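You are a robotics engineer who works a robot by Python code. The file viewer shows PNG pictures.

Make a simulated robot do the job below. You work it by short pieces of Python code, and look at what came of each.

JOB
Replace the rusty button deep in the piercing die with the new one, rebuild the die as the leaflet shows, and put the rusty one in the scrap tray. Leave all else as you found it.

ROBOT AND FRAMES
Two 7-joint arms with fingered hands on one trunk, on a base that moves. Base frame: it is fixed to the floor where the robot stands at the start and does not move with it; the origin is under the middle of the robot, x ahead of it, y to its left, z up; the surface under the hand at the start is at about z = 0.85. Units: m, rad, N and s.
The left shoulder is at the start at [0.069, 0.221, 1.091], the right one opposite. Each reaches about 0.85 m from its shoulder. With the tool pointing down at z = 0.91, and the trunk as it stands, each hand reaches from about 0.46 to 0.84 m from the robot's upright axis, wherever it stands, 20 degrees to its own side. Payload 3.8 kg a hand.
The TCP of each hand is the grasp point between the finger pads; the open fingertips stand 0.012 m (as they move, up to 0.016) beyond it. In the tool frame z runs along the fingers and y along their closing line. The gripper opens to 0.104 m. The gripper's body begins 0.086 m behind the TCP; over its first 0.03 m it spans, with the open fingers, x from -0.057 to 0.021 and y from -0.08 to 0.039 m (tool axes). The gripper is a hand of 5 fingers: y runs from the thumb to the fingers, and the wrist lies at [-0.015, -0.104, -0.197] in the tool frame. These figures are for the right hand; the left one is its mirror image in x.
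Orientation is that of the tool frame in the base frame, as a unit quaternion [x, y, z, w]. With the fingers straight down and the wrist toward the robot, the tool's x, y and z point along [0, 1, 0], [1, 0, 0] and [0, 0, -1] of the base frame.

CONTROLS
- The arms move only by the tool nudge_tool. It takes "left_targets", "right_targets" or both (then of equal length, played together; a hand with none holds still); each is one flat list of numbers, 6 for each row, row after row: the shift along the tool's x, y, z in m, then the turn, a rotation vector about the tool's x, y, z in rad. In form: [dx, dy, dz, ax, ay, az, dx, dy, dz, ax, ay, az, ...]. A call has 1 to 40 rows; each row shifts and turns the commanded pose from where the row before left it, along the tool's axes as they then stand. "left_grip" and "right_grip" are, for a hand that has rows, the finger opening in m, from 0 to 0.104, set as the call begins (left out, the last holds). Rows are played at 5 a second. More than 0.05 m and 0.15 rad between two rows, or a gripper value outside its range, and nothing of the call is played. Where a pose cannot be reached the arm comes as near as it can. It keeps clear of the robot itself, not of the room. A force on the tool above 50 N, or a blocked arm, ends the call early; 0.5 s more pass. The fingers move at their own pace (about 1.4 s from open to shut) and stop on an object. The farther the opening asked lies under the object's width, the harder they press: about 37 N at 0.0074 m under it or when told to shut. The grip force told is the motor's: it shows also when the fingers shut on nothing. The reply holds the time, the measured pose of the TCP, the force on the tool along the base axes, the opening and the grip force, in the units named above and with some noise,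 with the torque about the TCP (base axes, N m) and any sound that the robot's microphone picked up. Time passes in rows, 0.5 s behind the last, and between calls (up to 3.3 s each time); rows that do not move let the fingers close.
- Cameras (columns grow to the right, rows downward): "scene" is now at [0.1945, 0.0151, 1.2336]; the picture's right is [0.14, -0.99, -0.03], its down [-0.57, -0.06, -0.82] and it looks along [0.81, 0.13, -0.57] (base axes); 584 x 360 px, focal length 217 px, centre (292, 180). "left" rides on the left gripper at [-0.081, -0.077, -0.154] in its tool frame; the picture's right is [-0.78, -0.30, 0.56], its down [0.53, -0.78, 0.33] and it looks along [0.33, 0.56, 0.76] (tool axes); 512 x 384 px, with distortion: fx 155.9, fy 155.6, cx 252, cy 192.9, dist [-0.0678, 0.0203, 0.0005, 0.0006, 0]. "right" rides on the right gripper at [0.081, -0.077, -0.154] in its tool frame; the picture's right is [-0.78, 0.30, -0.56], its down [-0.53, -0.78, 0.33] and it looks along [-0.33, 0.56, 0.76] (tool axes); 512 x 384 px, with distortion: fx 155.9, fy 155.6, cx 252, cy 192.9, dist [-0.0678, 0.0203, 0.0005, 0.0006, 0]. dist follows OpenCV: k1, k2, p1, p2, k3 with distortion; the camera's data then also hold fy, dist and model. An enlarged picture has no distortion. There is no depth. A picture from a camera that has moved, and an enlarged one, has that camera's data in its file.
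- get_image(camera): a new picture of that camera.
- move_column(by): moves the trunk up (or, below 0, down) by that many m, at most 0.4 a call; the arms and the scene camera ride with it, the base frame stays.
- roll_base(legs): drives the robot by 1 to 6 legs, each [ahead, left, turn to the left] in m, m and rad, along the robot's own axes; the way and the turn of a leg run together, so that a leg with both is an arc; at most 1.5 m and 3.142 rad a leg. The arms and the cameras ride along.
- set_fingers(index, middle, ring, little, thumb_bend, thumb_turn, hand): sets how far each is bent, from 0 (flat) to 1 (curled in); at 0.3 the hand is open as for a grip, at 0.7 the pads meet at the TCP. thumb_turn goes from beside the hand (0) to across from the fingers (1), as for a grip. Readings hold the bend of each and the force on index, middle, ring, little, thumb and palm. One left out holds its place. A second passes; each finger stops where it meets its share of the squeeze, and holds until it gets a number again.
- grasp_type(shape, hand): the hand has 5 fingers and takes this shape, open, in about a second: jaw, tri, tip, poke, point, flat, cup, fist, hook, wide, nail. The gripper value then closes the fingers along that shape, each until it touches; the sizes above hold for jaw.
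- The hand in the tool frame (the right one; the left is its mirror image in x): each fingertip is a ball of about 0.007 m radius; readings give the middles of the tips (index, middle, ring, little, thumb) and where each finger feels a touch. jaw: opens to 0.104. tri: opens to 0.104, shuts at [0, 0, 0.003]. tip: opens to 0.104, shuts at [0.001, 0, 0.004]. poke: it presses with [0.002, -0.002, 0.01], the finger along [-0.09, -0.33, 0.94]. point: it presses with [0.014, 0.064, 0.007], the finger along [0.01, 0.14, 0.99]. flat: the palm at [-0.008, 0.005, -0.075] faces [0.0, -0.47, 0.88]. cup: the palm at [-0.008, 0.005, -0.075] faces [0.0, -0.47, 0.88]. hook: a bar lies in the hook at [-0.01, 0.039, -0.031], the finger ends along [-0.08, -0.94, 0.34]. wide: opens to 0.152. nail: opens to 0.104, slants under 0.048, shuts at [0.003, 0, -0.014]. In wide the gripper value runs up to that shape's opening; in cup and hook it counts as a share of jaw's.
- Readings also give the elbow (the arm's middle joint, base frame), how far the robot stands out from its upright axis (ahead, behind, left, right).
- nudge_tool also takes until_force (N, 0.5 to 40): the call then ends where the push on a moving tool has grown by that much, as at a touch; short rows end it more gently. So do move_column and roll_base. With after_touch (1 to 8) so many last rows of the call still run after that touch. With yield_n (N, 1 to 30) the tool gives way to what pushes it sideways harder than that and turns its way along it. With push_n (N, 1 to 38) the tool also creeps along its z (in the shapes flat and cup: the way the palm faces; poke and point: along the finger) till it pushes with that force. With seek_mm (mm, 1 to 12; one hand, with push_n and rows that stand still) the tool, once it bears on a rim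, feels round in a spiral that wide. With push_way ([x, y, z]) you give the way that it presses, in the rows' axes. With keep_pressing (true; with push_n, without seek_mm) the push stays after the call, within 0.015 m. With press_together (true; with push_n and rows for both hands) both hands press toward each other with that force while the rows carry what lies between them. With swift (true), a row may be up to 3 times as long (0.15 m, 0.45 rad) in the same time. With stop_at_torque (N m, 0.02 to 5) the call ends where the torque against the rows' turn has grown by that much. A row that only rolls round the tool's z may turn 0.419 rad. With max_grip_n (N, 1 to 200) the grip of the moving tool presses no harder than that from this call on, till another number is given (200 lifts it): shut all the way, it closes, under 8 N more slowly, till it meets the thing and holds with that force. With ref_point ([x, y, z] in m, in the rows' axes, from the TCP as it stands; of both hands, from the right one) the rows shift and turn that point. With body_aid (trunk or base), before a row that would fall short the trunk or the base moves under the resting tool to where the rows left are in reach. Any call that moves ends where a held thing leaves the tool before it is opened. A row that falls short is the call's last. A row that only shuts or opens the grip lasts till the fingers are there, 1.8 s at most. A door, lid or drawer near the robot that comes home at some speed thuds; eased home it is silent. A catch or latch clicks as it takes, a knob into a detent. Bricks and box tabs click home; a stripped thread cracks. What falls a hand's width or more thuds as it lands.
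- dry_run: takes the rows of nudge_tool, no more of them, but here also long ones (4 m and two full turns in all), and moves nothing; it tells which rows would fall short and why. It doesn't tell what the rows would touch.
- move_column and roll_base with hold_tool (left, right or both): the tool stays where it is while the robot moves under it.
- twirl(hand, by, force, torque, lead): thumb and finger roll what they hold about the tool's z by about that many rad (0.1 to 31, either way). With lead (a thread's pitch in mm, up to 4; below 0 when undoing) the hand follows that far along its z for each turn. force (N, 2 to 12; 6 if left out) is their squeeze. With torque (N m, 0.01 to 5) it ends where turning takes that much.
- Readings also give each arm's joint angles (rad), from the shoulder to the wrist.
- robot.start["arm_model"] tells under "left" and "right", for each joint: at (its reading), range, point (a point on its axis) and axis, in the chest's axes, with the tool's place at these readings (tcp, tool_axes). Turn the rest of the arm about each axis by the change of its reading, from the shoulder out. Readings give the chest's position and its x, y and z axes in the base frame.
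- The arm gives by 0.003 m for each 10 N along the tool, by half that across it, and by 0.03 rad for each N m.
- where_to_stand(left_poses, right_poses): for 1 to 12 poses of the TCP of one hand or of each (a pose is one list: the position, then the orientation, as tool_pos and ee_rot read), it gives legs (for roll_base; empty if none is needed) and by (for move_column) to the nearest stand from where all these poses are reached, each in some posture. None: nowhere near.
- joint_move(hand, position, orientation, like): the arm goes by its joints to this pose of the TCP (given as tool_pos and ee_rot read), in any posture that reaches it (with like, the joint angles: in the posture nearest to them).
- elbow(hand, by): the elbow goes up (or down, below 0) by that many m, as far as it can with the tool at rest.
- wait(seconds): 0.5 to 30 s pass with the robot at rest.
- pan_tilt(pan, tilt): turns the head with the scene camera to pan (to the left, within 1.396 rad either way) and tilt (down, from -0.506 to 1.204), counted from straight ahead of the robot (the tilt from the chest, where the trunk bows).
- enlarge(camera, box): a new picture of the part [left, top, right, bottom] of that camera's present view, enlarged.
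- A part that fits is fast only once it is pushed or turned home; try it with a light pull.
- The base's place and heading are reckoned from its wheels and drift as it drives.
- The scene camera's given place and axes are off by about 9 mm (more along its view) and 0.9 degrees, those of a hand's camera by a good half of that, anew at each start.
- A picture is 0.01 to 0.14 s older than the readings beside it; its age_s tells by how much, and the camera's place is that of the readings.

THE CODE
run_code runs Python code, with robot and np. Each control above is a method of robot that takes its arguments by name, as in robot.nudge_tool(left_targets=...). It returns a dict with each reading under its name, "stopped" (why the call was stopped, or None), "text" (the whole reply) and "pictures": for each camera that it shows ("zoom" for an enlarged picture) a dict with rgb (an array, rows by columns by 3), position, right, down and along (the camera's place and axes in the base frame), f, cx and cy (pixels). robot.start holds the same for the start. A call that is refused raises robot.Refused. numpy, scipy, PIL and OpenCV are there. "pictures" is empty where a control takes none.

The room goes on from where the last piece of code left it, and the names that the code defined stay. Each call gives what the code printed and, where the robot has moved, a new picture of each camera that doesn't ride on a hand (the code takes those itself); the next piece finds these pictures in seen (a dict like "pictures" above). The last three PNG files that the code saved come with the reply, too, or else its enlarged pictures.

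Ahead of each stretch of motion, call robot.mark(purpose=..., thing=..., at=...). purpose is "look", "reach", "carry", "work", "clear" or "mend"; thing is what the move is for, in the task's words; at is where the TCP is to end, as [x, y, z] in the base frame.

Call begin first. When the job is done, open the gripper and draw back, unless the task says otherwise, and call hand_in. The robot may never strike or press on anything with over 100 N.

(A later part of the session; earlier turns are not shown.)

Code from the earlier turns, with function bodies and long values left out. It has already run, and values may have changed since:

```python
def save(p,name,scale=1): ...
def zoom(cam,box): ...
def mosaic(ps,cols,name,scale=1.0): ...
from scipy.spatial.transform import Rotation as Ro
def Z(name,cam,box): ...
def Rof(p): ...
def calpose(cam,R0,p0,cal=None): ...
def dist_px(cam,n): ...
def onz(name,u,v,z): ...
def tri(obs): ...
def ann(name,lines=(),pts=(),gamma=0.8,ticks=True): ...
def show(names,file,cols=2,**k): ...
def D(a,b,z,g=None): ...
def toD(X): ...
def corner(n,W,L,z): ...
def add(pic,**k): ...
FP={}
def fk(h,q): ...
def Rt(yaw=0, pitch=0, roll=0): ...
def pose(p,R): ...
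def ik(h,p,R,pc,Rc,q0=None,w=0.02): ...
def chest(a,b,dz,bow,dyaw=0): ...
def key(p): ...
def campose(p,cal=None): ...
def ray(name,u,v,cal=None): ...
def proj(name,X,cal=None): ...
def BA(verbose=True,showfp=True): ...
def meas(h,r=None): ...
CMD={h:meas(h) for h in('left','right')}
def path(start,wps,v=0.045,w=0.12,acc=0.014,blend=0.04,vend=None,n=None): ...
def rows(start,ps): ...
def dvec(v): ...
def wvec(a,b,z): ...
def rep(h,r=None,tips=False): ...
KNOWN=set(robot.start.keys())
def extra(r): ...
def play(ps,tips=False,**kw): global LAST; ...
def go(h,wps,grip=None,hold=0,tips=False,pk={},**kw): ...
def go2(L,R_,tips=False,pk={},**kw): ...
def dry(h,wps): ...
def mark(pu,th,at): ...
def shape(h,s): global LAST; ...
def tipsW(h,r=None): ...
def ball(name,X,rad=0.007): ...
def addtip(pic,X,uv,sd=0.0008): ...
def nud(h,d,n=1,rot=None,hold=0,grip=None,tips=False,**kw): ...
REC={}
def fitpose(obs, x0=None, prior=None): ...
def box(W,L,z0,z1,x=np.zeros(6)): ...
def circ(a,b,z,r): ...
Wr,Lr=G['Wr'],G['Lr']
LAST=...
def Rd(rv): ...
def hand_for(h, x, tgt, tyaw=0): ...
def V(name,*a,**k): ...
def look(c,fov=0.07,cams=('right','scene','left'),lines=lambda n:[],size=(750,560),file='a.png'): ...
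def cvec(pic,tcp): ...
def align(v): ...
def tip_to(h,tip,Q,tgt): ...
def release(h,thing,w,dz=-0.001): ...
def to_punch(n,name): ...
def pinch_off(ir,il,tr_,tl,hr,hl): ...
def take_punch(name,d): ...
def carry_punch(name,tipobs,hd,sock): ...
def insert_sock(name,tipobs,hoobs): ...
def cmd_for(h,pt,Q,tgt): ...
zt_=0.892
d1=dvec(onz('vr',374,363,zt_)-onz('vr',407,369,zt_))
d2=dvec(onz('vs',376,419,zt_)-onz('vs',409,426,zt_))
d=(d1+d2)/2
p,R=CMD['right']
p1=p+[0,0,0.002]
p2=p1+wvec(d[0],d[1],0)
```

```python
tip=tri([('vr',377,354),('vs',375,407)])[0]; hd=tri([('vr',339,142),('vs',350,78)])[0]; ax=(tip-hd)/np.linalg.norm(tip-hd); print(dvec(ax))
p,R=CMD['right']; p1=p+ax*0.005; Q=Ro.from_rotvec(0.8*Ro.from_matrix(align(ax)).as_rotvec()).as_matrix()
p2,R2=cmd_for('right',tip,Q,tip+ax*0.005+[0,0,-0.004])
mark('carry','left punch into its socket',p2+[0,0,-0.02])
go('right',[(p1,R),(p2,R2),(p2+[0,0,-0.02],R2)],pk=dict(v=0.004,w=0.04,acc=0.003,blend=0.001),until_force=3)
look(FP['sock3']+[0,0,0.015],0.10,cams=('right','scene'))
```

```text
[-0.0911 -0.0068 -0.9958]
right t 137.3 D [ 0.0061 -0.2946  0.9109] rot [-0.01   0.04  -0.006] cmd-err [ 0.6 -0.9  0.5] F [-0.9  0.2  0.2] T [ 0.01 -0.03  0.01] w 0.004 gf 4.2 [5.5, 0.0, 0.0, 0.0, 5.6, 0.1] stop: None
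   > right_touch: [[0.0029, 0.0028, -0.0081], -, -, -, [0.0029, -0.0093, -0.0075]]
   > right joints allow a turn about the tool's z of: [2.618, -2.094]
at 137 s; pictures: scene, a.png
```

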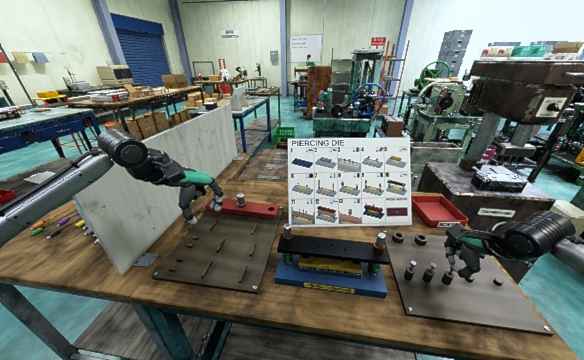

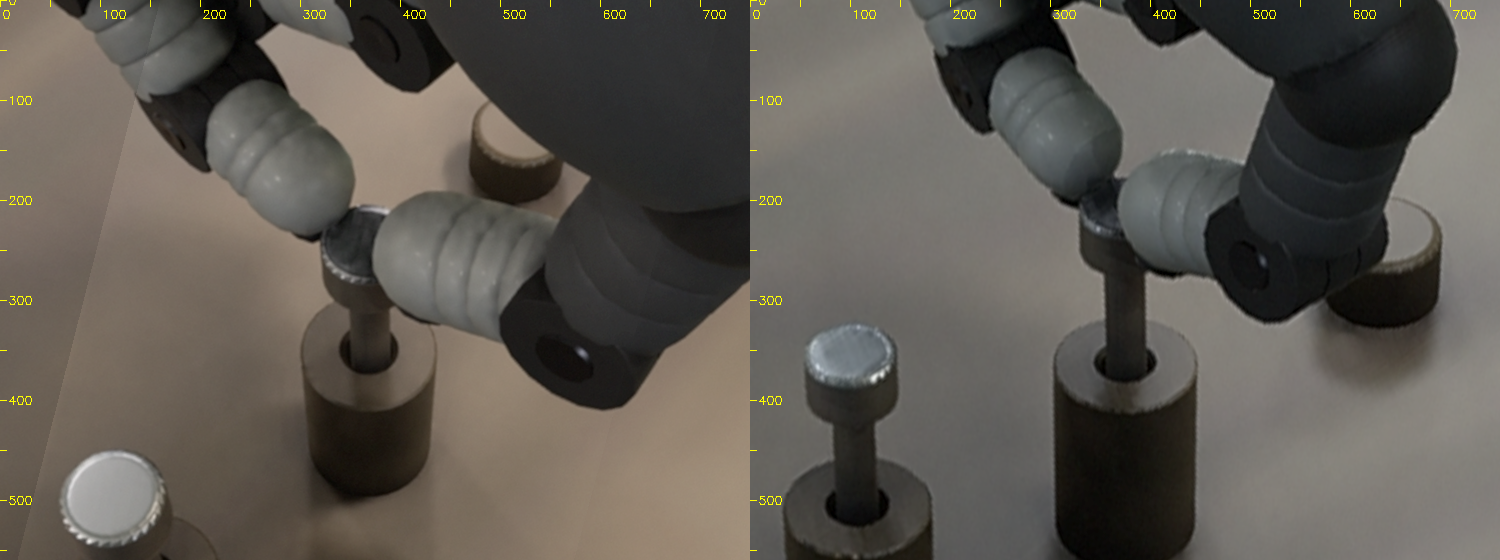

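```python
def play(ps,tips=False,**kw):
    global LAST
    a={h+'_targets':rows(CMD[h],q) for h,q in ps.items()}
    r=robot.nudge_tool(**a,**kw); LAST=r
    for h,q in ps.items(): CMD[h]=q[-1]
    for h in ps: rep(h,r,tips)
    extra(r)
    for h in ps:
        p,R=meas(h); p0,R0=CMD[h]
        if r['stopped'] or 'yield_n' in kw: CMD[h]=(p,R)
        elif 'push_n' in kw: CMD[h]=(np.r_[p0[:2],p[2]],R0)
        elif np.linalg.norm(r[h+'_force'])<2.5: CMD[h]=(p0+0.35*(p-p0),Ro.from_rotvec(0.3*Ro.from_matrix(R@R0.T).as_rotvec()).as_matrix()@R0)
    return r
def extra(r):
    for l in r['text'].split('\n'):
        if l.split(':')[0] not in KNOWN and not l.startswith('at ') and 'joints allow' not in l and not l.startswith('stopped in'): print('   >',l)
release('right','left punch',0.024,dz=-0.002)
RJ=Rd((-0.08,0,0))@Rt(); t=D(0.002,-0.0055,0.946)
mark('reach','punch plate',t)
shape('left','jaw')
RW=(D(-0.04,-0.29,1.03),Rt(0.4)); LW=(D(-0.02,0.31,1.03),Rt(-0.4))
p,R=CMD['right']
go2([(D(0,0.12,1.045),RJ),(t+[0,0,0.085],RJ),(t+[0,0,0.025],RJ)],[(p+[0,0,0.06],R),RW],left_grip=0.076,pk=dict(vend=0.008))
go('left',[(t,RJ)],pk=dict(v=0.01,acc=0.006,vend=0.004),tips=True)
print([toD(x) for x in tipsW('left')])
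look(D(0,0,0.945),0.13,cams=('left','scene','right'))
```

```text
right t 138.1 D [ 0.0042 -0.2929  0.9085] rot [-0.01   0.04  -0.006] cmd-err [-1.3  0.8  0.1] F [ 0.2  0.1 -0.3] T [-0.03  0.01 -0.01] w 0.0181 gf 0.1 [0.0, 0.1, 0.1, 0.1, 0.0, 0.0] stop: None
left t 139.2 D [-0.0183  0.3089  1.0284] rot [ 0.003 -0.002 -0.399] cmd-err [ 1.1 -1.2 -1.6] F [-0.1 -0.9 -0.4] T [-0.01  0.01  0.  ] w 0.0966 gf 0.0 [0.1, 0.1, 0.0, 0.0, 0.1, 0.0] stop: None
   tips [[-0.0061, 0.058, 0.0029], [0.0113, 0.0582, 0.0043], [0.0284, 0.0523, 0.0024], [0.0446, 0.0472, -0.0136], [-0.0003, -0.0595, 0.001]] bend [0.32, 0.31, 0.35, 0.42, 0.33, 0.97] q [0.894, 1.087, -0.548, 1.845, 1.232, -1.307, 0.127] elbow [-0.3892  0.4942  1.1105]
left t 142.6 D [ 0.0042 -0.0063  0.9695] rot [-0.078 -0.002  0.   ] cmd-err [ 2.2 -0.8 -1.5] F [-0.6 -0.5  0.2] T [0.01 0.01 0.  ] w 0.0751 gf 0.0 [0.0, 0.1, 0.0, 0.0, 0.0, 0.0] stop: None
right t 142.6 D [-0.0388 -0.2903  1.0309] rot [-0.     0.003  0.402] cmd-err [ 1.2 -0.3  0.9] F [ 0.4 -0.4  0. ] T [-0.03  0.01  0.  ] w 0.0238 gf 0.1 [0.0, 0.0, 0.1, 0.0, 0.0, 0.0] stop: None
left t 143.8 D [ 0.0028 -0.0059  0.9448] rot [-0.078 -0.002  0.   ] cmd-err [ 0.8 -0.4 -1.2] F [-0.7  0.1  0.4] T [0.02 0.03 0.01] w 0.0751 gf 0.0 [0.0, 0.1, 0.0, 0.0, 0.0, 0.2] stop: None
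   tips [[-0.0052, 0.0442, 0.0047], [0.0103, 0.0448, 0.0043], [0.0285, 0.0458, 0.0003], [0.0414, 0.0469, -0.0145], [0.0, -0.0456, 0.003]] bend [0.41, 0.41, 0.41, 0.41, 0.42, 0.99] q [1.093, 0.276, -1.066, 1.623, 0.473, -1.508, 1.072] elbow [-0.2653  0.2981  1.05  ]
[array([ 0.047 , -0.0114,  0.9406]), array([0.0476, 0.004 , 0.9398]), array([0.0486, 0.0225, 0.9424]), array([0.0496, 0.0365, 0.9561]), array([-0.0428, -0.0061,  0.9417])]
at 144 s; pictures: scene, a.png
```

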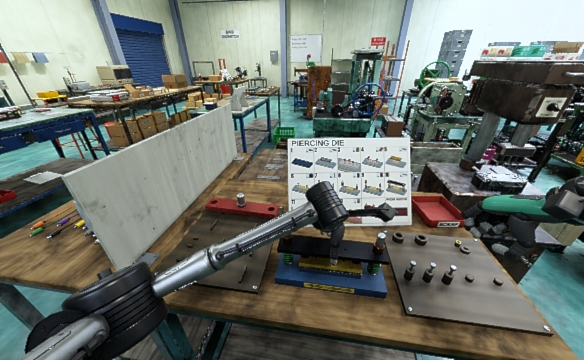

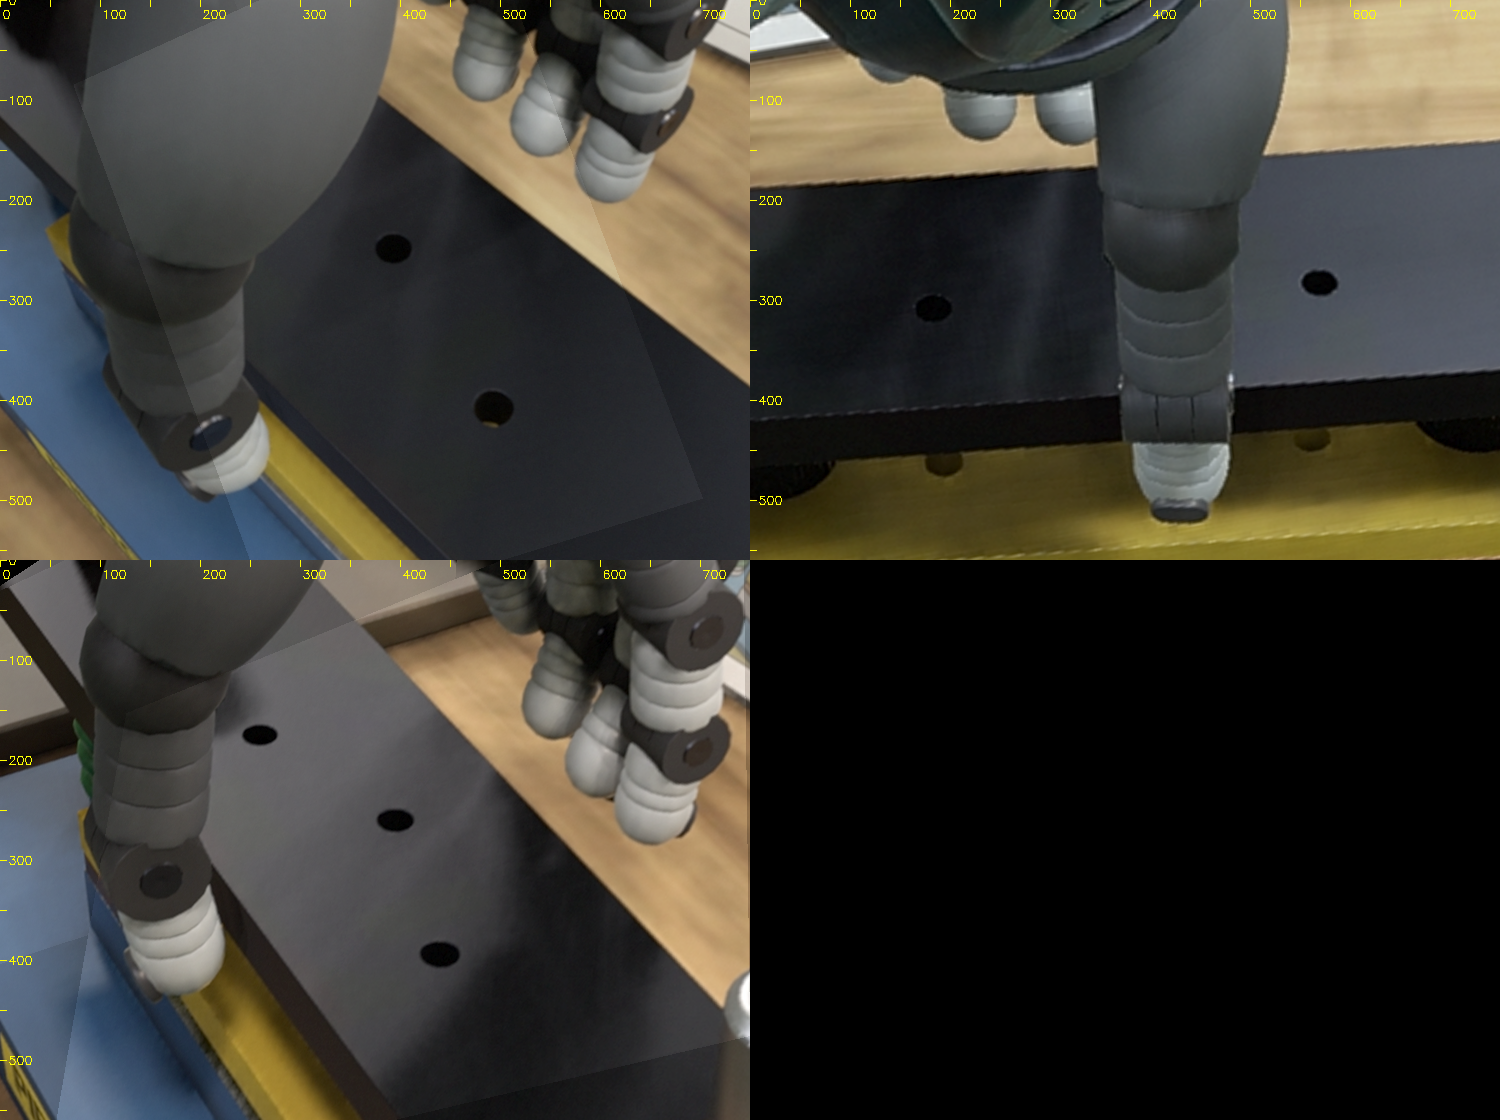

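```python
for nm,o in dict(L=[('vs',183,308),('vr',260,174)],M=[('vl',393,248),('vr',395,260)],R=[('vl',493,407),('vs',569,282),('vr',440,394)]).items(): print(nm,toD(tri(o)[0]))
print('stripper holes',toD(onz('vs',194,463,0.9065)),toD(onz('vs',562,437,0.9065)))
nud('left',(-0.0005,0,0),1,hold=7,grip=0.0,max_grip_n=12,tips=True)
look(D(0,0,0.945),0.13,cams=('left','right'))
```

```text
L [-0.006   0.0336  0.9476]
M [0.0057 0.0022 0.9461]
R [-0.005  -0.0324  0.9472]
stripper holes [-0.0052  0.0332  0.9065] [-0.005  -0.0336  0.9065]
left t 147.0 D [ 0.0025 -0.006   0.9453] rot [-0.078 -0.002  0.   ] cmd-err [ 0.7 -0.3 -0.3] F [2.6 0.5 0.4] T [ 0.   -0.01 -0.03] w 0.0465 gf 11.7 [7.2, 4.2, 2.5, 0.0, 12.1, 0.1] stop: None
   tips [[-0.0059, 0.0271, 0.0038], [0.0101, 0.0273, 0.0046], [0.0283, 0.0269, 0.0004], [0.0425, 0.0229, -0.0121], [-0.0004, -0.0384, 0.0028]] bend [0.55, 0.55, 0.55, 0.6, 0.49, 1.0] q [1.093, 0.278, -1.066, 1.627, 0.473, -1.508, 1.072] elbow [-0.2653  0.2981  1.05  ]
   > left_mean force: [1.51, -0.32, 0.21]
   > left_touch: [[-0.0063, 0.0218, 0.0041], [0.0112, 0.0218, 0.0041], [0.0278, 0.0223, 0.0004], -, [0.0002, -0.0341, 0.0038]]
   > right_mean force: [0.03, 0.11, -0.07]
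at 147 s; pictures: scene, a.png
```

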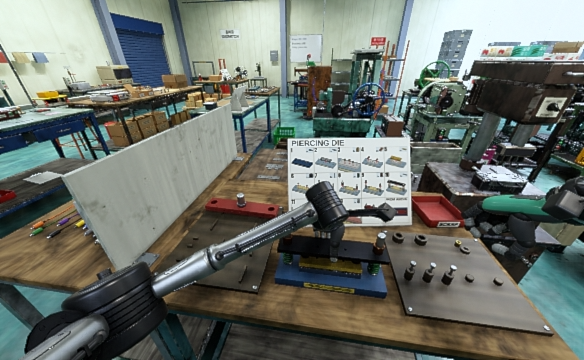

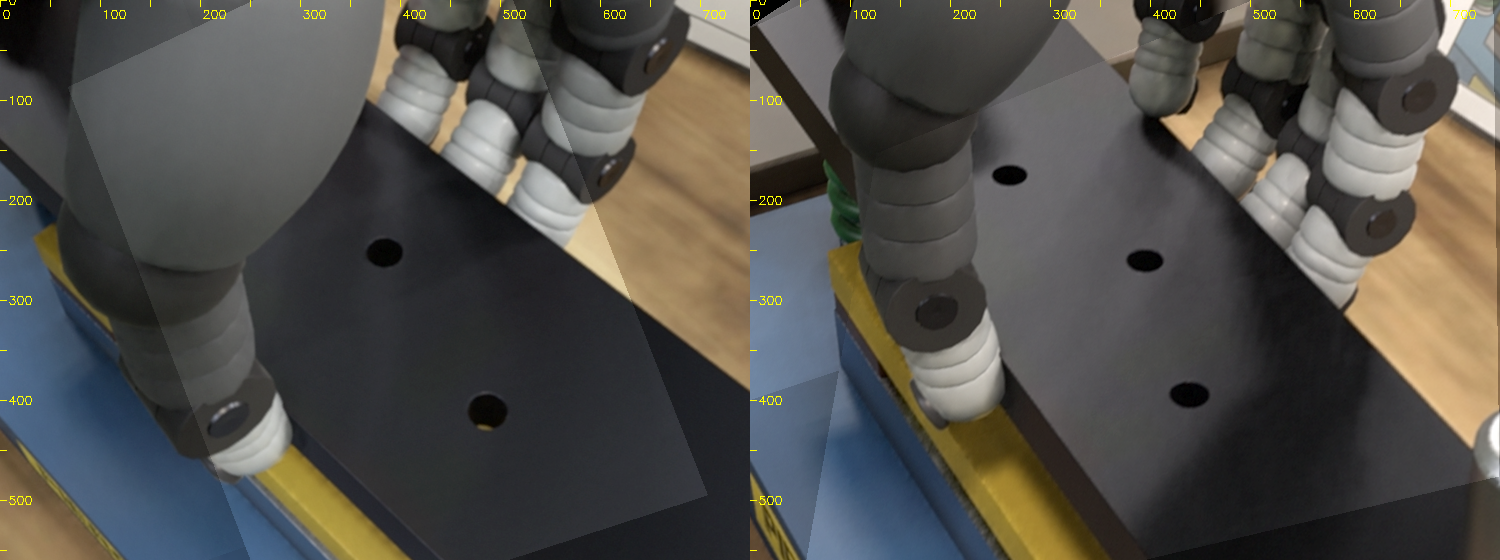

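```python
REC['pp_grasp']=meas('left')
mark('carry','punch plate',CMD['left'][0]+[0,0,0.011])
p,R=CMD['left']; p1=p+wvec(0.0007,0,0.001)
go('left',[(p1,R),(p1+[0,0,0.010],R)],pk=dict(v=0.0025,acc=0.0015,blend=0.0005),hold=2,until_force=8,tips=True)
V('w','scene',D(0,0,0.955),0.31,(1400,560),maxtiles=5); show(['w'],'a.png',1)
```

```text
left t 148.4 D [ 0.005  -0.0069  0.9449] rot [-0.078 -0.005  0.   ] cmd-err [  2.5  -1.2 -11.7] F [ 0.4  0.4 -1.8] T [ 0.03 -0.05 -0.04] w 0.0463 gf 12.1 [6.9, 3.7, 2.2, 0.0, 12.2, 0.0] stop: stopped in row 5 (left hand): the force on the tool changed by as much as was asked; the commanded pose now lies on the row's line, as far along as the tool got
   tips [[-0.0056, 0.0266, 0.0041], [0.0101, 0.0273, 0.0046], [0.0283, 0.0269, 0.0004], [0.0425, 0.0229, -0.0121], [-0.0004, -0.0384, 0.0028]] bend [0.55, 0.55, 0.55, 0.6, 0.49, 1.0] q [1.091, 0.276, -1.063, 1.625, 0.469, -1.508, 1.07] elbow [-0.2653  0.2981  1.05  ]
   > left_touch: [[-0.0065, 0.0214, 0.004], [0.0111, 0.0221, 0.0046], [0.0279, 0.0211, -0.0006], -, [-0.0001, -0.0338, 0.0026]]
at 148 s; pictures: scene, a.png
```

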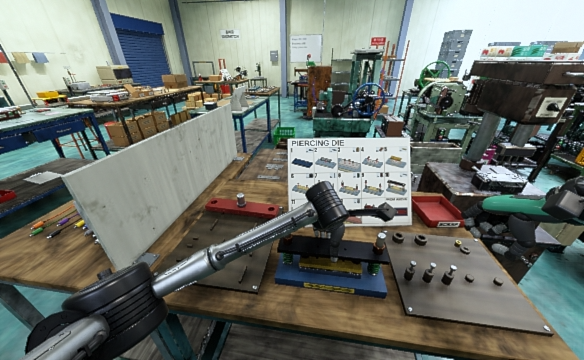

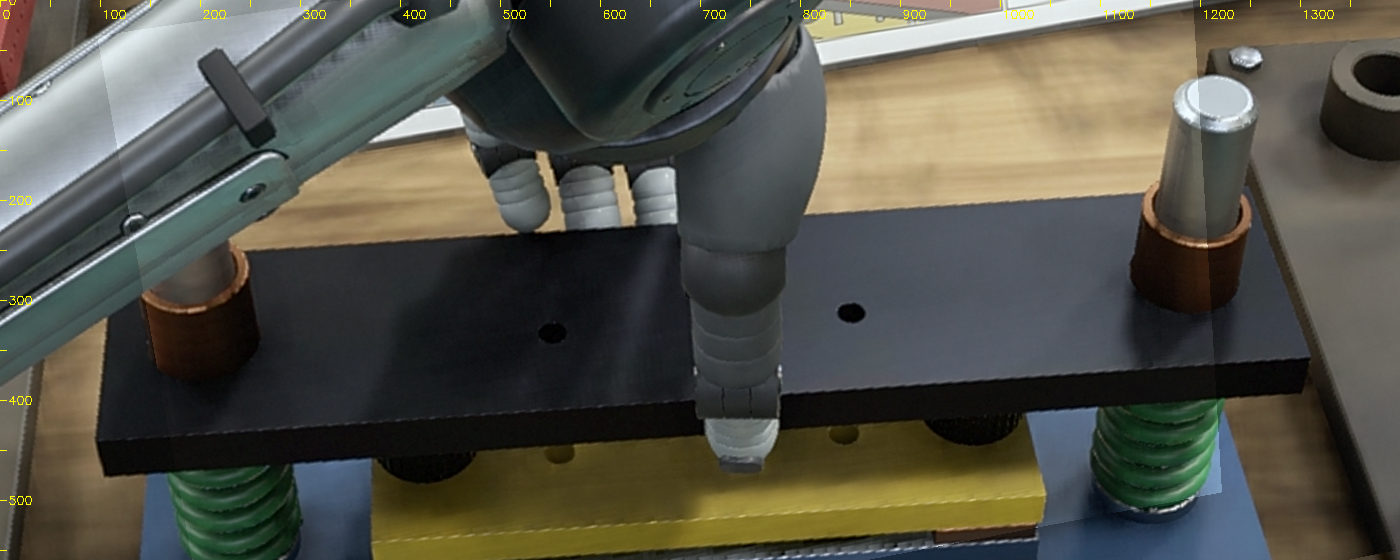

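```python
mark('carry','punch plate',CMD['left'][0]+[0,0,0.011])
p,R=CMD['left']
ps=[(p,R)]*2+path((p,R),[(p+[0,0,0.011],R)],v=0.002,acc=0.0015); ps+=[ps[-1]]*2
play({'left':ps},True,max_grip_n=22,until_force=14)
V('w','scene',D(0,0,0.955),0.31,(1400,560),maxtiles=5); show(['w'],'a.png',1)
```

```text
left t 151.4 D [ 0.0035 -0.0056  0.9557] rot [-0.081 -0.002  0.   ] cmd-err [-1.5  1.3 -0.2] F [  0.3  -2.  -12.3] T [-0.06 -0.12 -0.08] w 0.0427 gf 22.4 [12.2, 7.1, 3.1, 0.0, 21.7, 0.0] stop: None
   tips [[-0.0056, 0.0266, 0.0041], [0.0114, 0.0264, 0.0033], [0.0262, 0.0271, 0.0001], [0.0432, 0.0205, -0.0125], [-0.0004, -0.0384, 0.0028]] bend [0.55, 0.55, 0.55, 0.61, 0.51, 1.0] q [1.105, 0.276, -1.047, 1.639, 0.483, -1.534, 1.063] elbow [-0.2635  0.2986  1.0578]
   > left_mean force: [0.01, -0.76, -12.71]
   > left_touch: [[-0.0061, 0.0224, 0.0034], [0.0116, 0.0217, 0.0041], [0.0271, 0.0216, 0.0006], -, [-0.0003, -0.0345, 0.0027]]
   > right_mean force: [0.0, 0.56, 0.04]
at 151 s; pictures: scene, a.png
```

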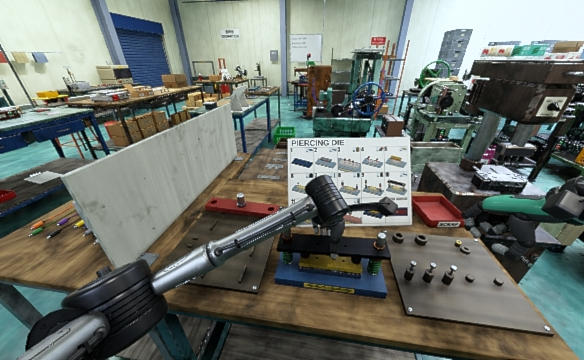

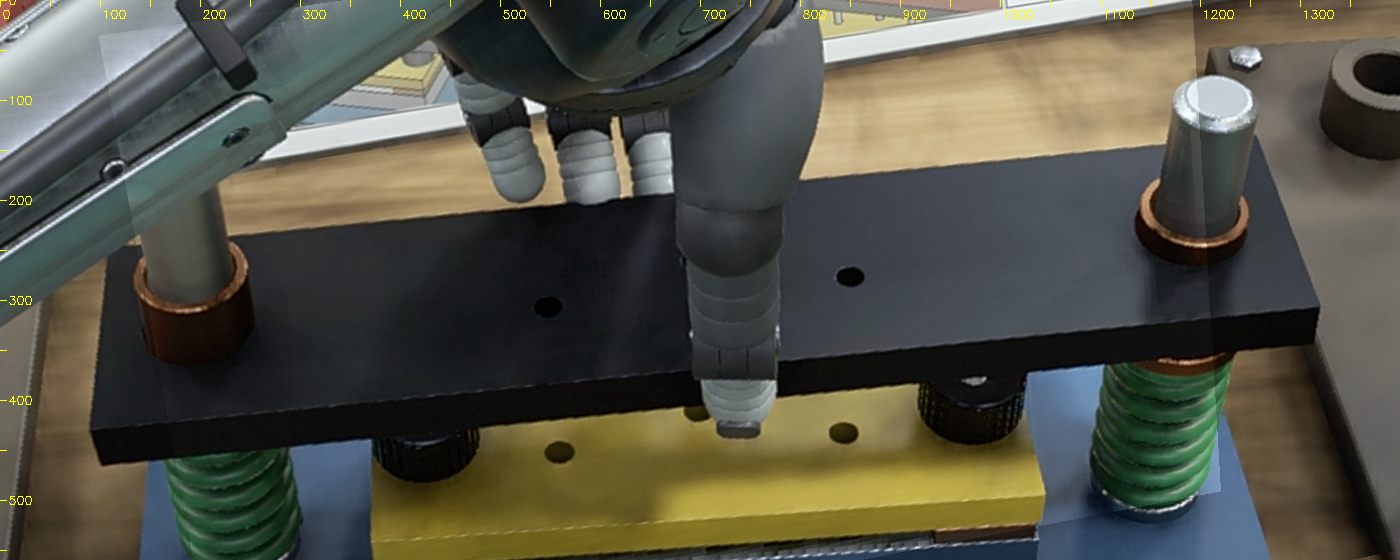

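```python
def pp_fit(pic,FL,FR,BR,FLb=None,FRb=None,z0=0.96,BL=None,th=0.0108):
    o=[(pic,(-Wr,Lr,0))+FL,(pic,(-Wr,-Lr,0))+FR]
    if BR: o.append((pic,(Wr,-Lr,0))+BR)
    if BL: o.append((pic,(Wr,Lr,0))+BL)
    if FLb: o.append((pic,(-Wr,Lr,-th))+FLb)
    if FRb: o.append((pic,(-Wr,-Lr,-th))+FRb)
    return fitpose(o,[0,0,z0,0,0,0],prior=[.002,.004,.05,.2,.1,.02])
x=pp_fit('w',(90,430),(1320,307),(1256,141),(102,466),(1314,342))
mark('carry','punch plate',CMD['left'][0]+[0,0,0.028])
p,R=CMD['left']; R2=Rd((0.045,-0.005,-0.008))@R; p2=p+wvec(0,-0.0003,0.003)
go('left',[(p2,R2),(p2+[0,0,0.025],R2)],hold=2,tips=True,pk=dict(v=0.003,w=0.02,acc=0.003,blend=0.002),until_force=4)
V('w','scene',D(0,0,0.97),0.31,(1400,560),maxtiles=5); V('vr','right',D(0,0,0.98),0.13); show(['w','vr'],'a.png',1)
```

```text
pose [ 0.0003  0.0004  0.9548 -0.0504  0.0245 -0.0005] res [ 0.5  0.8 -0.1 -0.3  0.   0.1 -0.6 -0.8  0.2  0.2]
left t 153.9 D [ 0.0034 -0.0045  0.9741] rot [-0.03  -0.01  -0.007] cmd-err [-1.6  2.6 -9.8] F [  0.9   0.9 -13.1] T [ 0.05 -0.09 -0.08] w 0.0412 gf 21.5 [12.1, 6.7, 3.4, 0.0, 21.2, 0.1] stop: stopped in row 10 (left hand): the force on the tool changed by as much as was asked; the commanded pose now lies on the row's line, as far along as the tool got
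   tips [[-0.0064, 0.0266, 0.0046], [0.0111, 0.0265, 0.0049], [0.0278, 0.0248, 0.0], [0.0432, 0.0205, -0.0125], [-0.0003, -0.0374, 0.0038]] bend [0.55, 0.55, 0.56, 0.61, 0.52, 1.0] q [1.147, 0.25, -1.051, 1.632, 0.482, -1.597, 1.04] elbow [-0.2551  0.2914  1.0669]
   > left_touch: [[-0.006, 0.0222, 0.0041], [0.0116, 0.0222, 0.0037], [0.0273, 0.0222, 0.0039], -, [0.0003, -0.0339, 0.0023]]
at 154 s; pictures: scene, a.png
```

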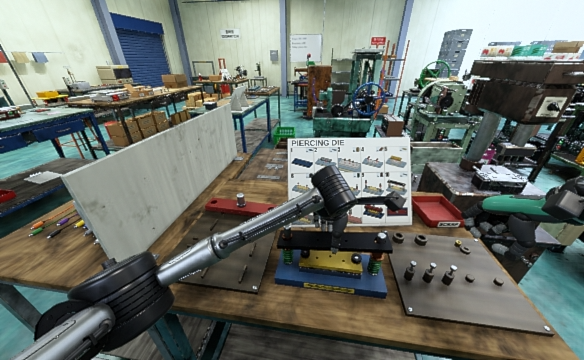

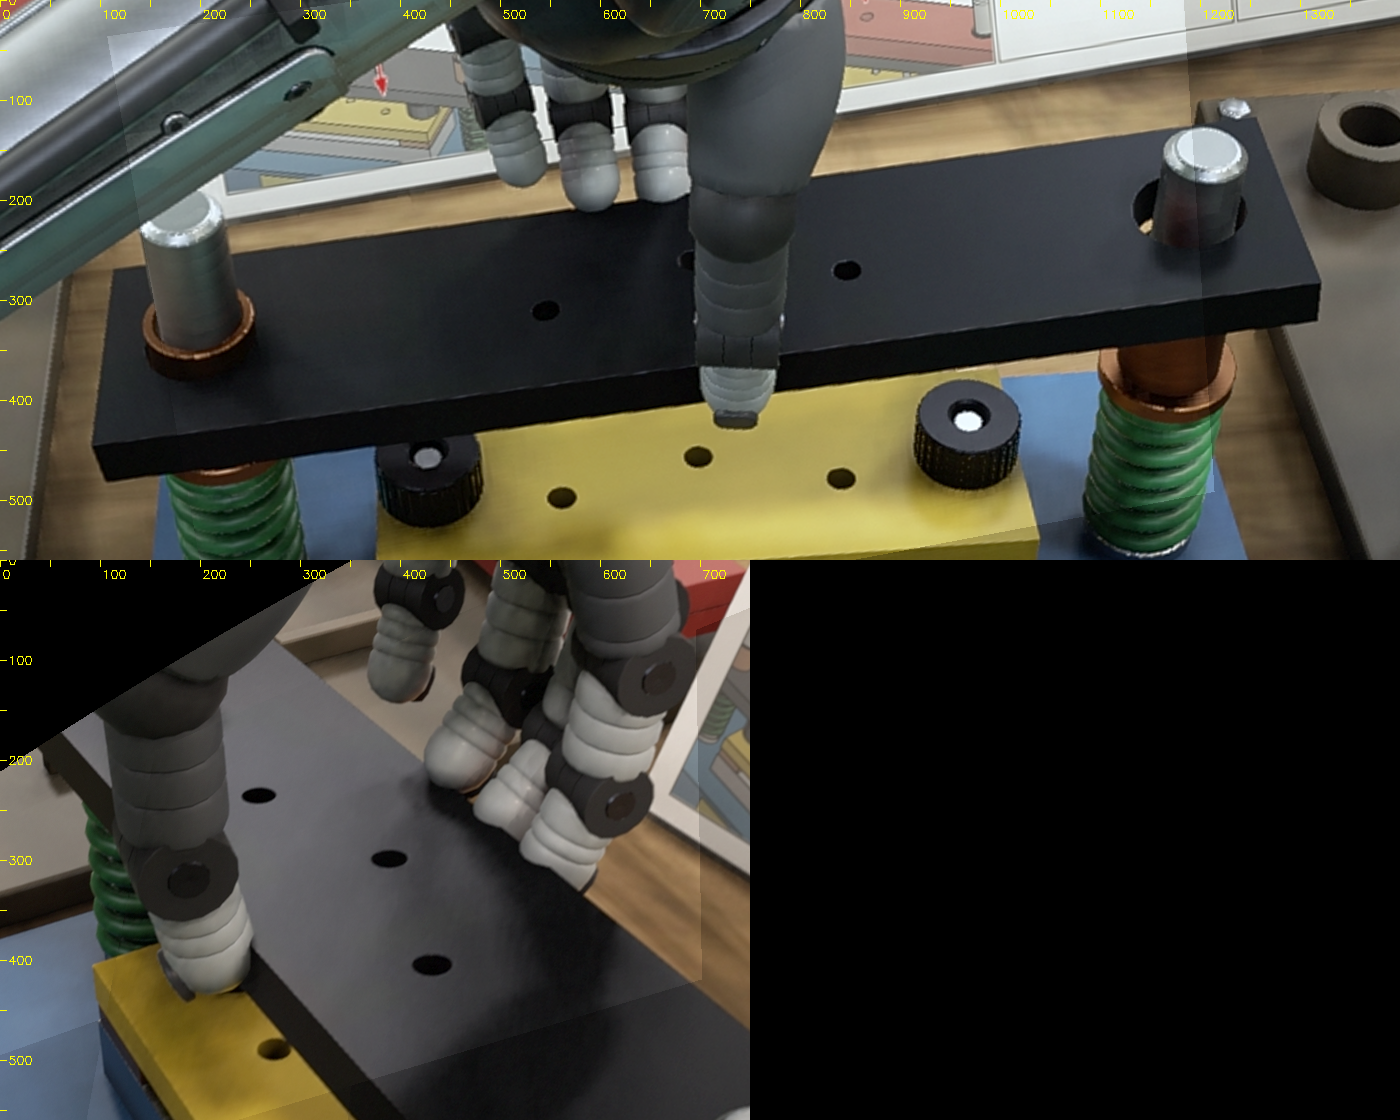

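```python
x=fitpose([('w',(-Wr,Lr,0),92,444),('w',(-Wr,-Lr,0),1321,283),('w',(Wr,-Lr,0),1256,117),('w',(Wr,Lr,0),114,270),('w',(-Wr,Lr,-.0108),104,481),('w',(-Wr,-Lr,-.0108),1317,320),('vr',(-.005,.0333,0),258,235),('vr',(.005,0,0),389,298),('vr',(-.005,-.0333,0),432,404)],[0,0,0.97,0,0,0],prior=[.005,.005,.05,.2,.2,.05])
Rm=Ro.from_rotvec(x[3:])
for s in(1,-1): print('hole bottom',Rm.apply([0,s*0.11,-0.0108])+x[:3])
p,R=meas('left'); print([Rm.inv().apply(toD(t)-x[:3]) for t in tipsW('left')])
V('vr','right',D(0,-0.11,0.97),0.08); V('vl','left',D(0,-0.11,0.97),0.08); V('vs','scene',D(0,-0.11,0.97),0.08); V('vs2','scene',D(0,0.11,0.955),0.08); show(['vr','vl','vs2','vs'],'a.png')
```

```text
pose [-0.0013  0.0018  0.9732 -0.1039  0.0039 -0.0088] res [-4.3  1.   1.  -1.7  2.  -2.4 -3.2 -2.3 -2.6 -2.3  1.6 -2.6  1.5  3.4 -0.2  3.1 -2.5  3.1]
hole bottom [-0.0004  0.1101  0.951 ]
hole bottom [-0.0023 -0.1088  0.9738]
[array([ 0.0314, -0.0124, -0.0044]), array([ 0.0313,  0.0051, -0.0034]), array([0.0295, 0.0214, 0.0027]), array([0.025 , 0.0358, 0.0163]), array([-0.0326, -0.0064, -0.004 ])]
at 154 s; pictures: a.png
```

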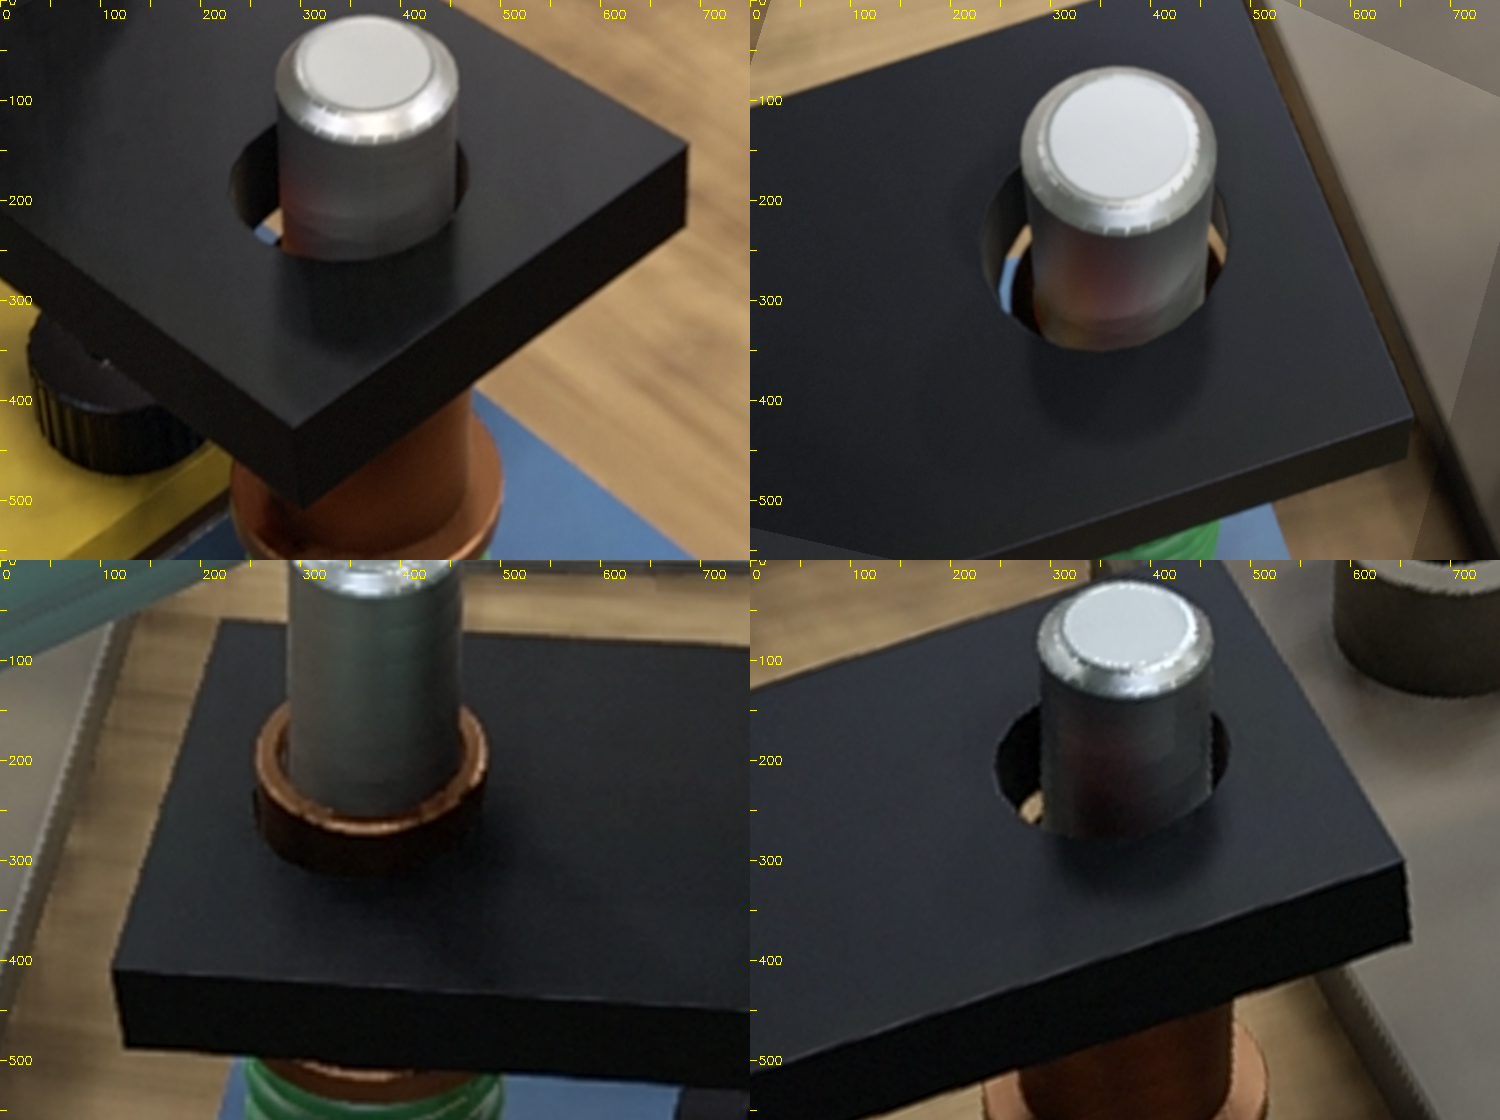

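```python
print(toD(tri([('vr',349,183),('vl',353,248),('vs',362,200)])[0]))
p,R=CMD['left']; R2=Rd((0.02,0,0))@R
mark('mend','punch plate',p+[0,0,-0.028])
go('left',[(p+wvec(0,-0.0008,-0.006),R2),(p+wvec(0,-0.0008,-0.03),R2)],pk=dict(v=0.003,w=0.02,acc=0.002,blend=0.002),until_force=9,tips=True)
V('w','scene',D(0,0,0.96),0.31,(1400,560),maxtiles=5); V('vr','right',D(0,0,0.96),0.13); show(['w','vr'],'a.png',1)
```

```text
[-0.0019 -0.1074  0.9837]
left t 156.1 D [ 0.0033 -0.0052  0.96  ] rot [-0.013 -0.008 -0.008] cmd-err [-0.1  0.1 15.9] F [  0.7  -0.3 -10.6] T [ 0.05 -0.1  -0.07] w 0.0409 gf 22.3 [12.7, 7.3, 3.1, 0.0, 21.3, 0.0] stop: stopped in row 8 (left hand): the force on the tool changed by as much as was asked; the commanded pose now lies on the row's line, as far along as the tool got
   tips [[-0.0056, 0.0272, 0.0045], [0.0111, 0.0265, 0.0049], [0.0278, 0.0248, 0.0], [0.0432, 0.0205, -0.0125], [-0.0003, -0.0374, 0.0038]] bend [0.55, 0.54, 0.56, 0.61, 0.52, 1.0] q [1.129, 0.243, -1.068, 1.614, 0.461, -1.581, 1.037] elbow [-0.2587  0.2908  1.061 ]
   > left_touch: [[-0.0068, 0.0222, 0.0042], [0.0102, 0.022, 0.0036], [0.0268, 0.0222, 0.004], -, [-0.0007, -0.0332, 0.0029]]
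at 156 s; pictures: scene, a.png
```

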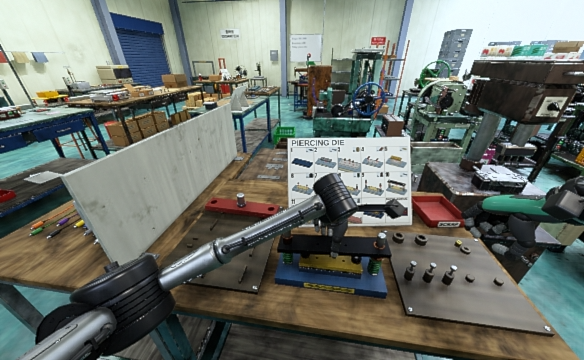

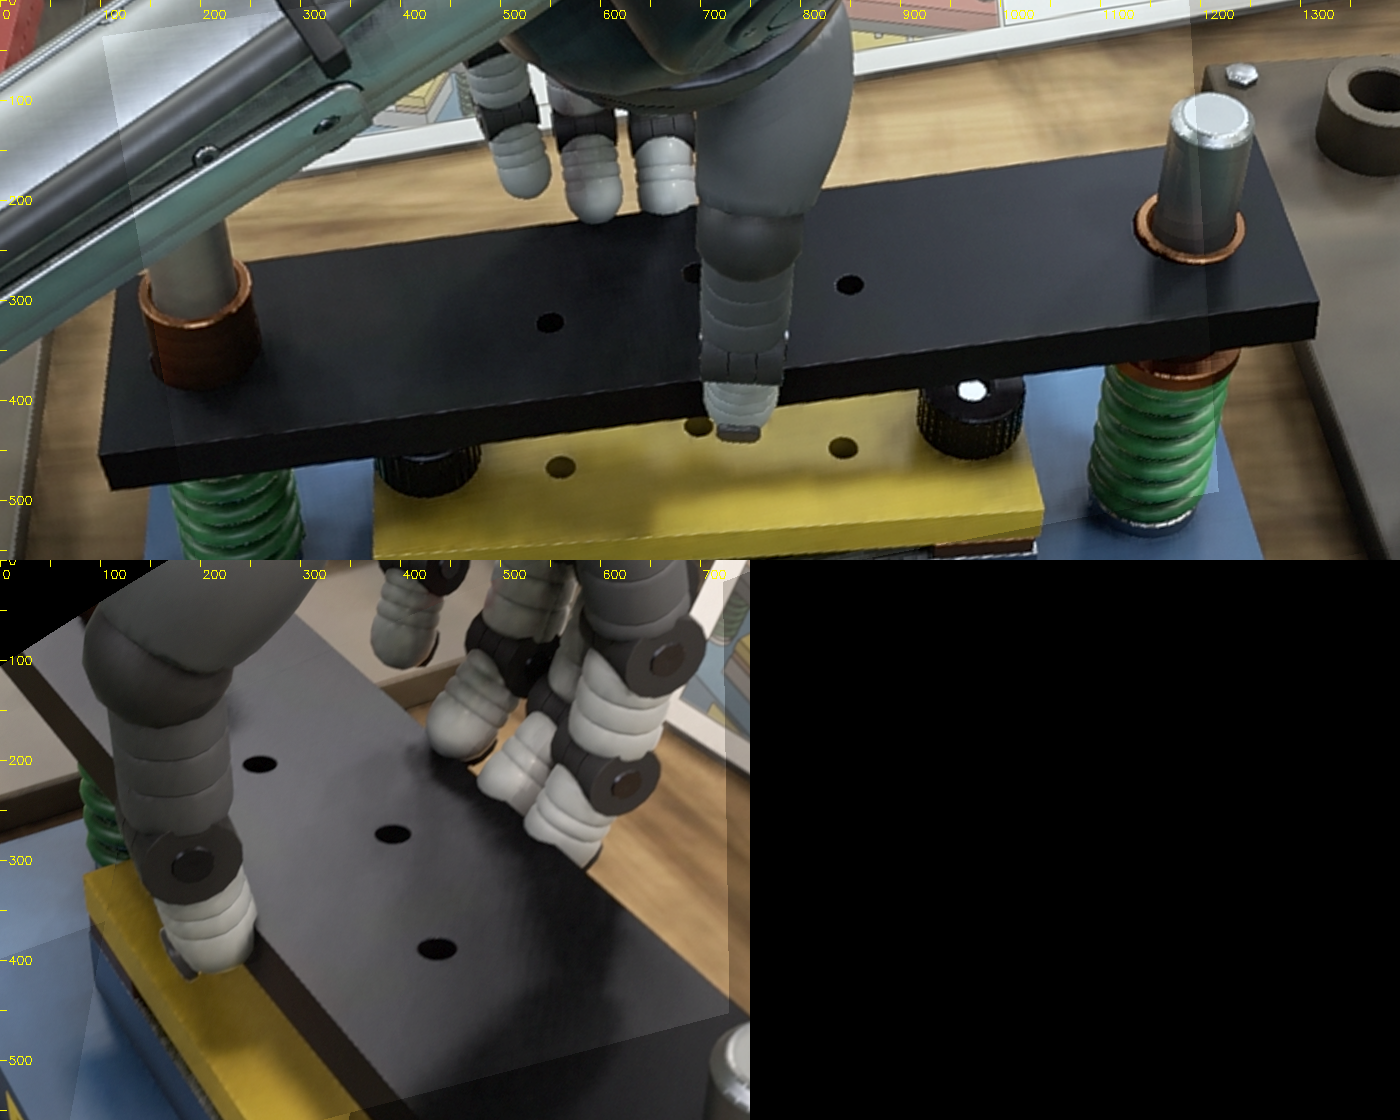

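```python
mark('mend','punch plate',CMD['left'][0]+[0,0,-0.012])
p,R=CMD['left']; R2=Rd((0.04,0,0))@R
go('left',[(p+[0,0,-0.001],R2),(p+[0,0,-0.012],R2)],pk=dict(v=0.002,w=0.02,acc=0.002,blend=0.001),until_force=11)
V('w','scene',D(0,0,0.96),0.31,(1400,560),maxtiles=5); show(['w'],'a.png',1)
```

```text
left t 157.9 D [ 0.0034 -0.0051  0.9599] rot [ 0.033  0.001 -0.011] cmd-err [ 0.2  0.2 11.9] F [ 1.   0.6 -8. ] T [ 0.06 -0.06 -0.02] w 0.0409 gf 21.9 [12.9, 7.1, 4.5, 0.1, 20.9, 0.0] stop: stopped in row 6 (left hand): the force on the tool changed by as much as was asked; the commanded pose now lies on the row's line, as far along as the tool got
   > left_touch: [[-0.0061, 0.023, 0.0039], [0.011, 0.0223, 0.0053], [0.0259, 0.0219, 0.005], -, [-0.0008, -0.0335, 0.0034]]
at 158 s; pictures: scene, a.png
```

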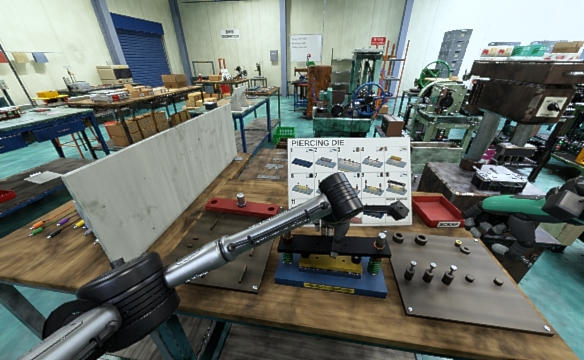

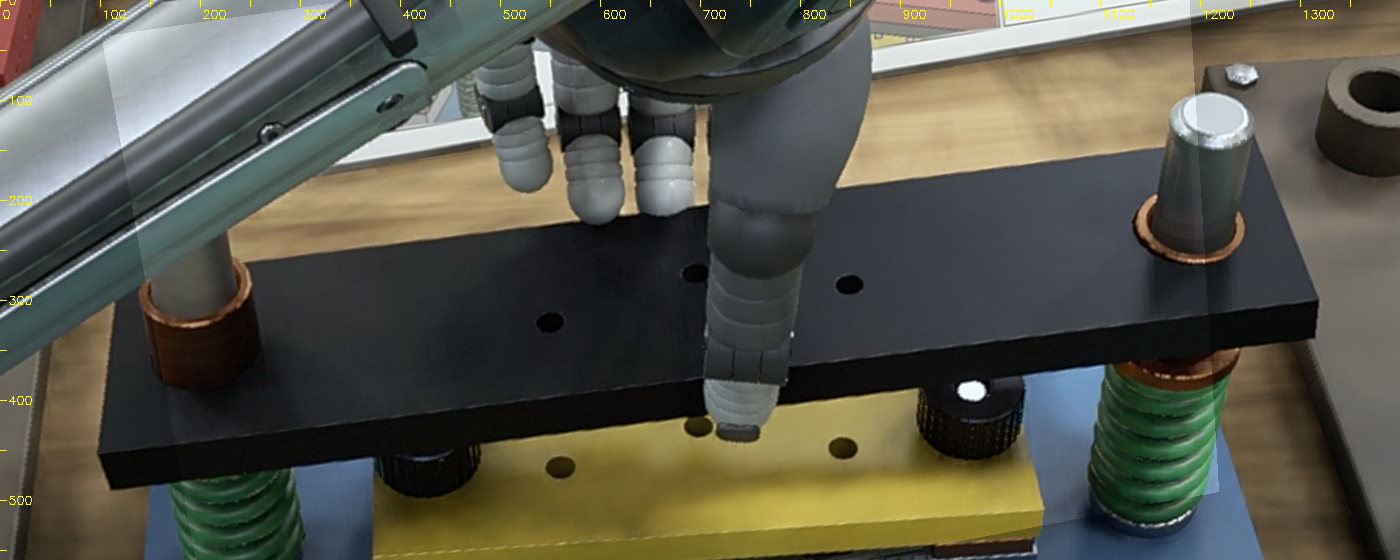

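```python
x=fitpose([('w',(-Wr,Lr,0),99,454),('w',(-Wr,-Lr,0),1319,300),('w',(Wr,-Lr,0),1256,141),('w',(-Wr,Lr,-.0108),111,490),('w',(-Wr,-Lr,-.0108),1314,337),('w',(-.005,.0333,0),550,322),('w',(-.005,-.0333,0),849,284)],[0,0,0.957,0,0,0],prior=[.002,.005,.05,.2,.2,.01])
V('vr','right',D(0,-0.11,0.955),0.08); V('vl','left',D(0,-0.11,0.96),0.06); V('vs','scene',D(0,-0.11,0.955),0.08); V('vs2','scene',D(0,0.11,0.945),0.08); show(['vr','vl','vs2','vs'],'a.png',gamma=0.6)
```

```text
pose [ 0.001   0.0004  0.9558 -0.088   0.0425 -0.004 ] res [-0.5 -0.5 -0.2 -0.1 -1.2 -1.8 -0.1 -2.2  1.2 -0.8  0.7  2.4  0.2  2.9]
at 158 s; pictures: a.png
```

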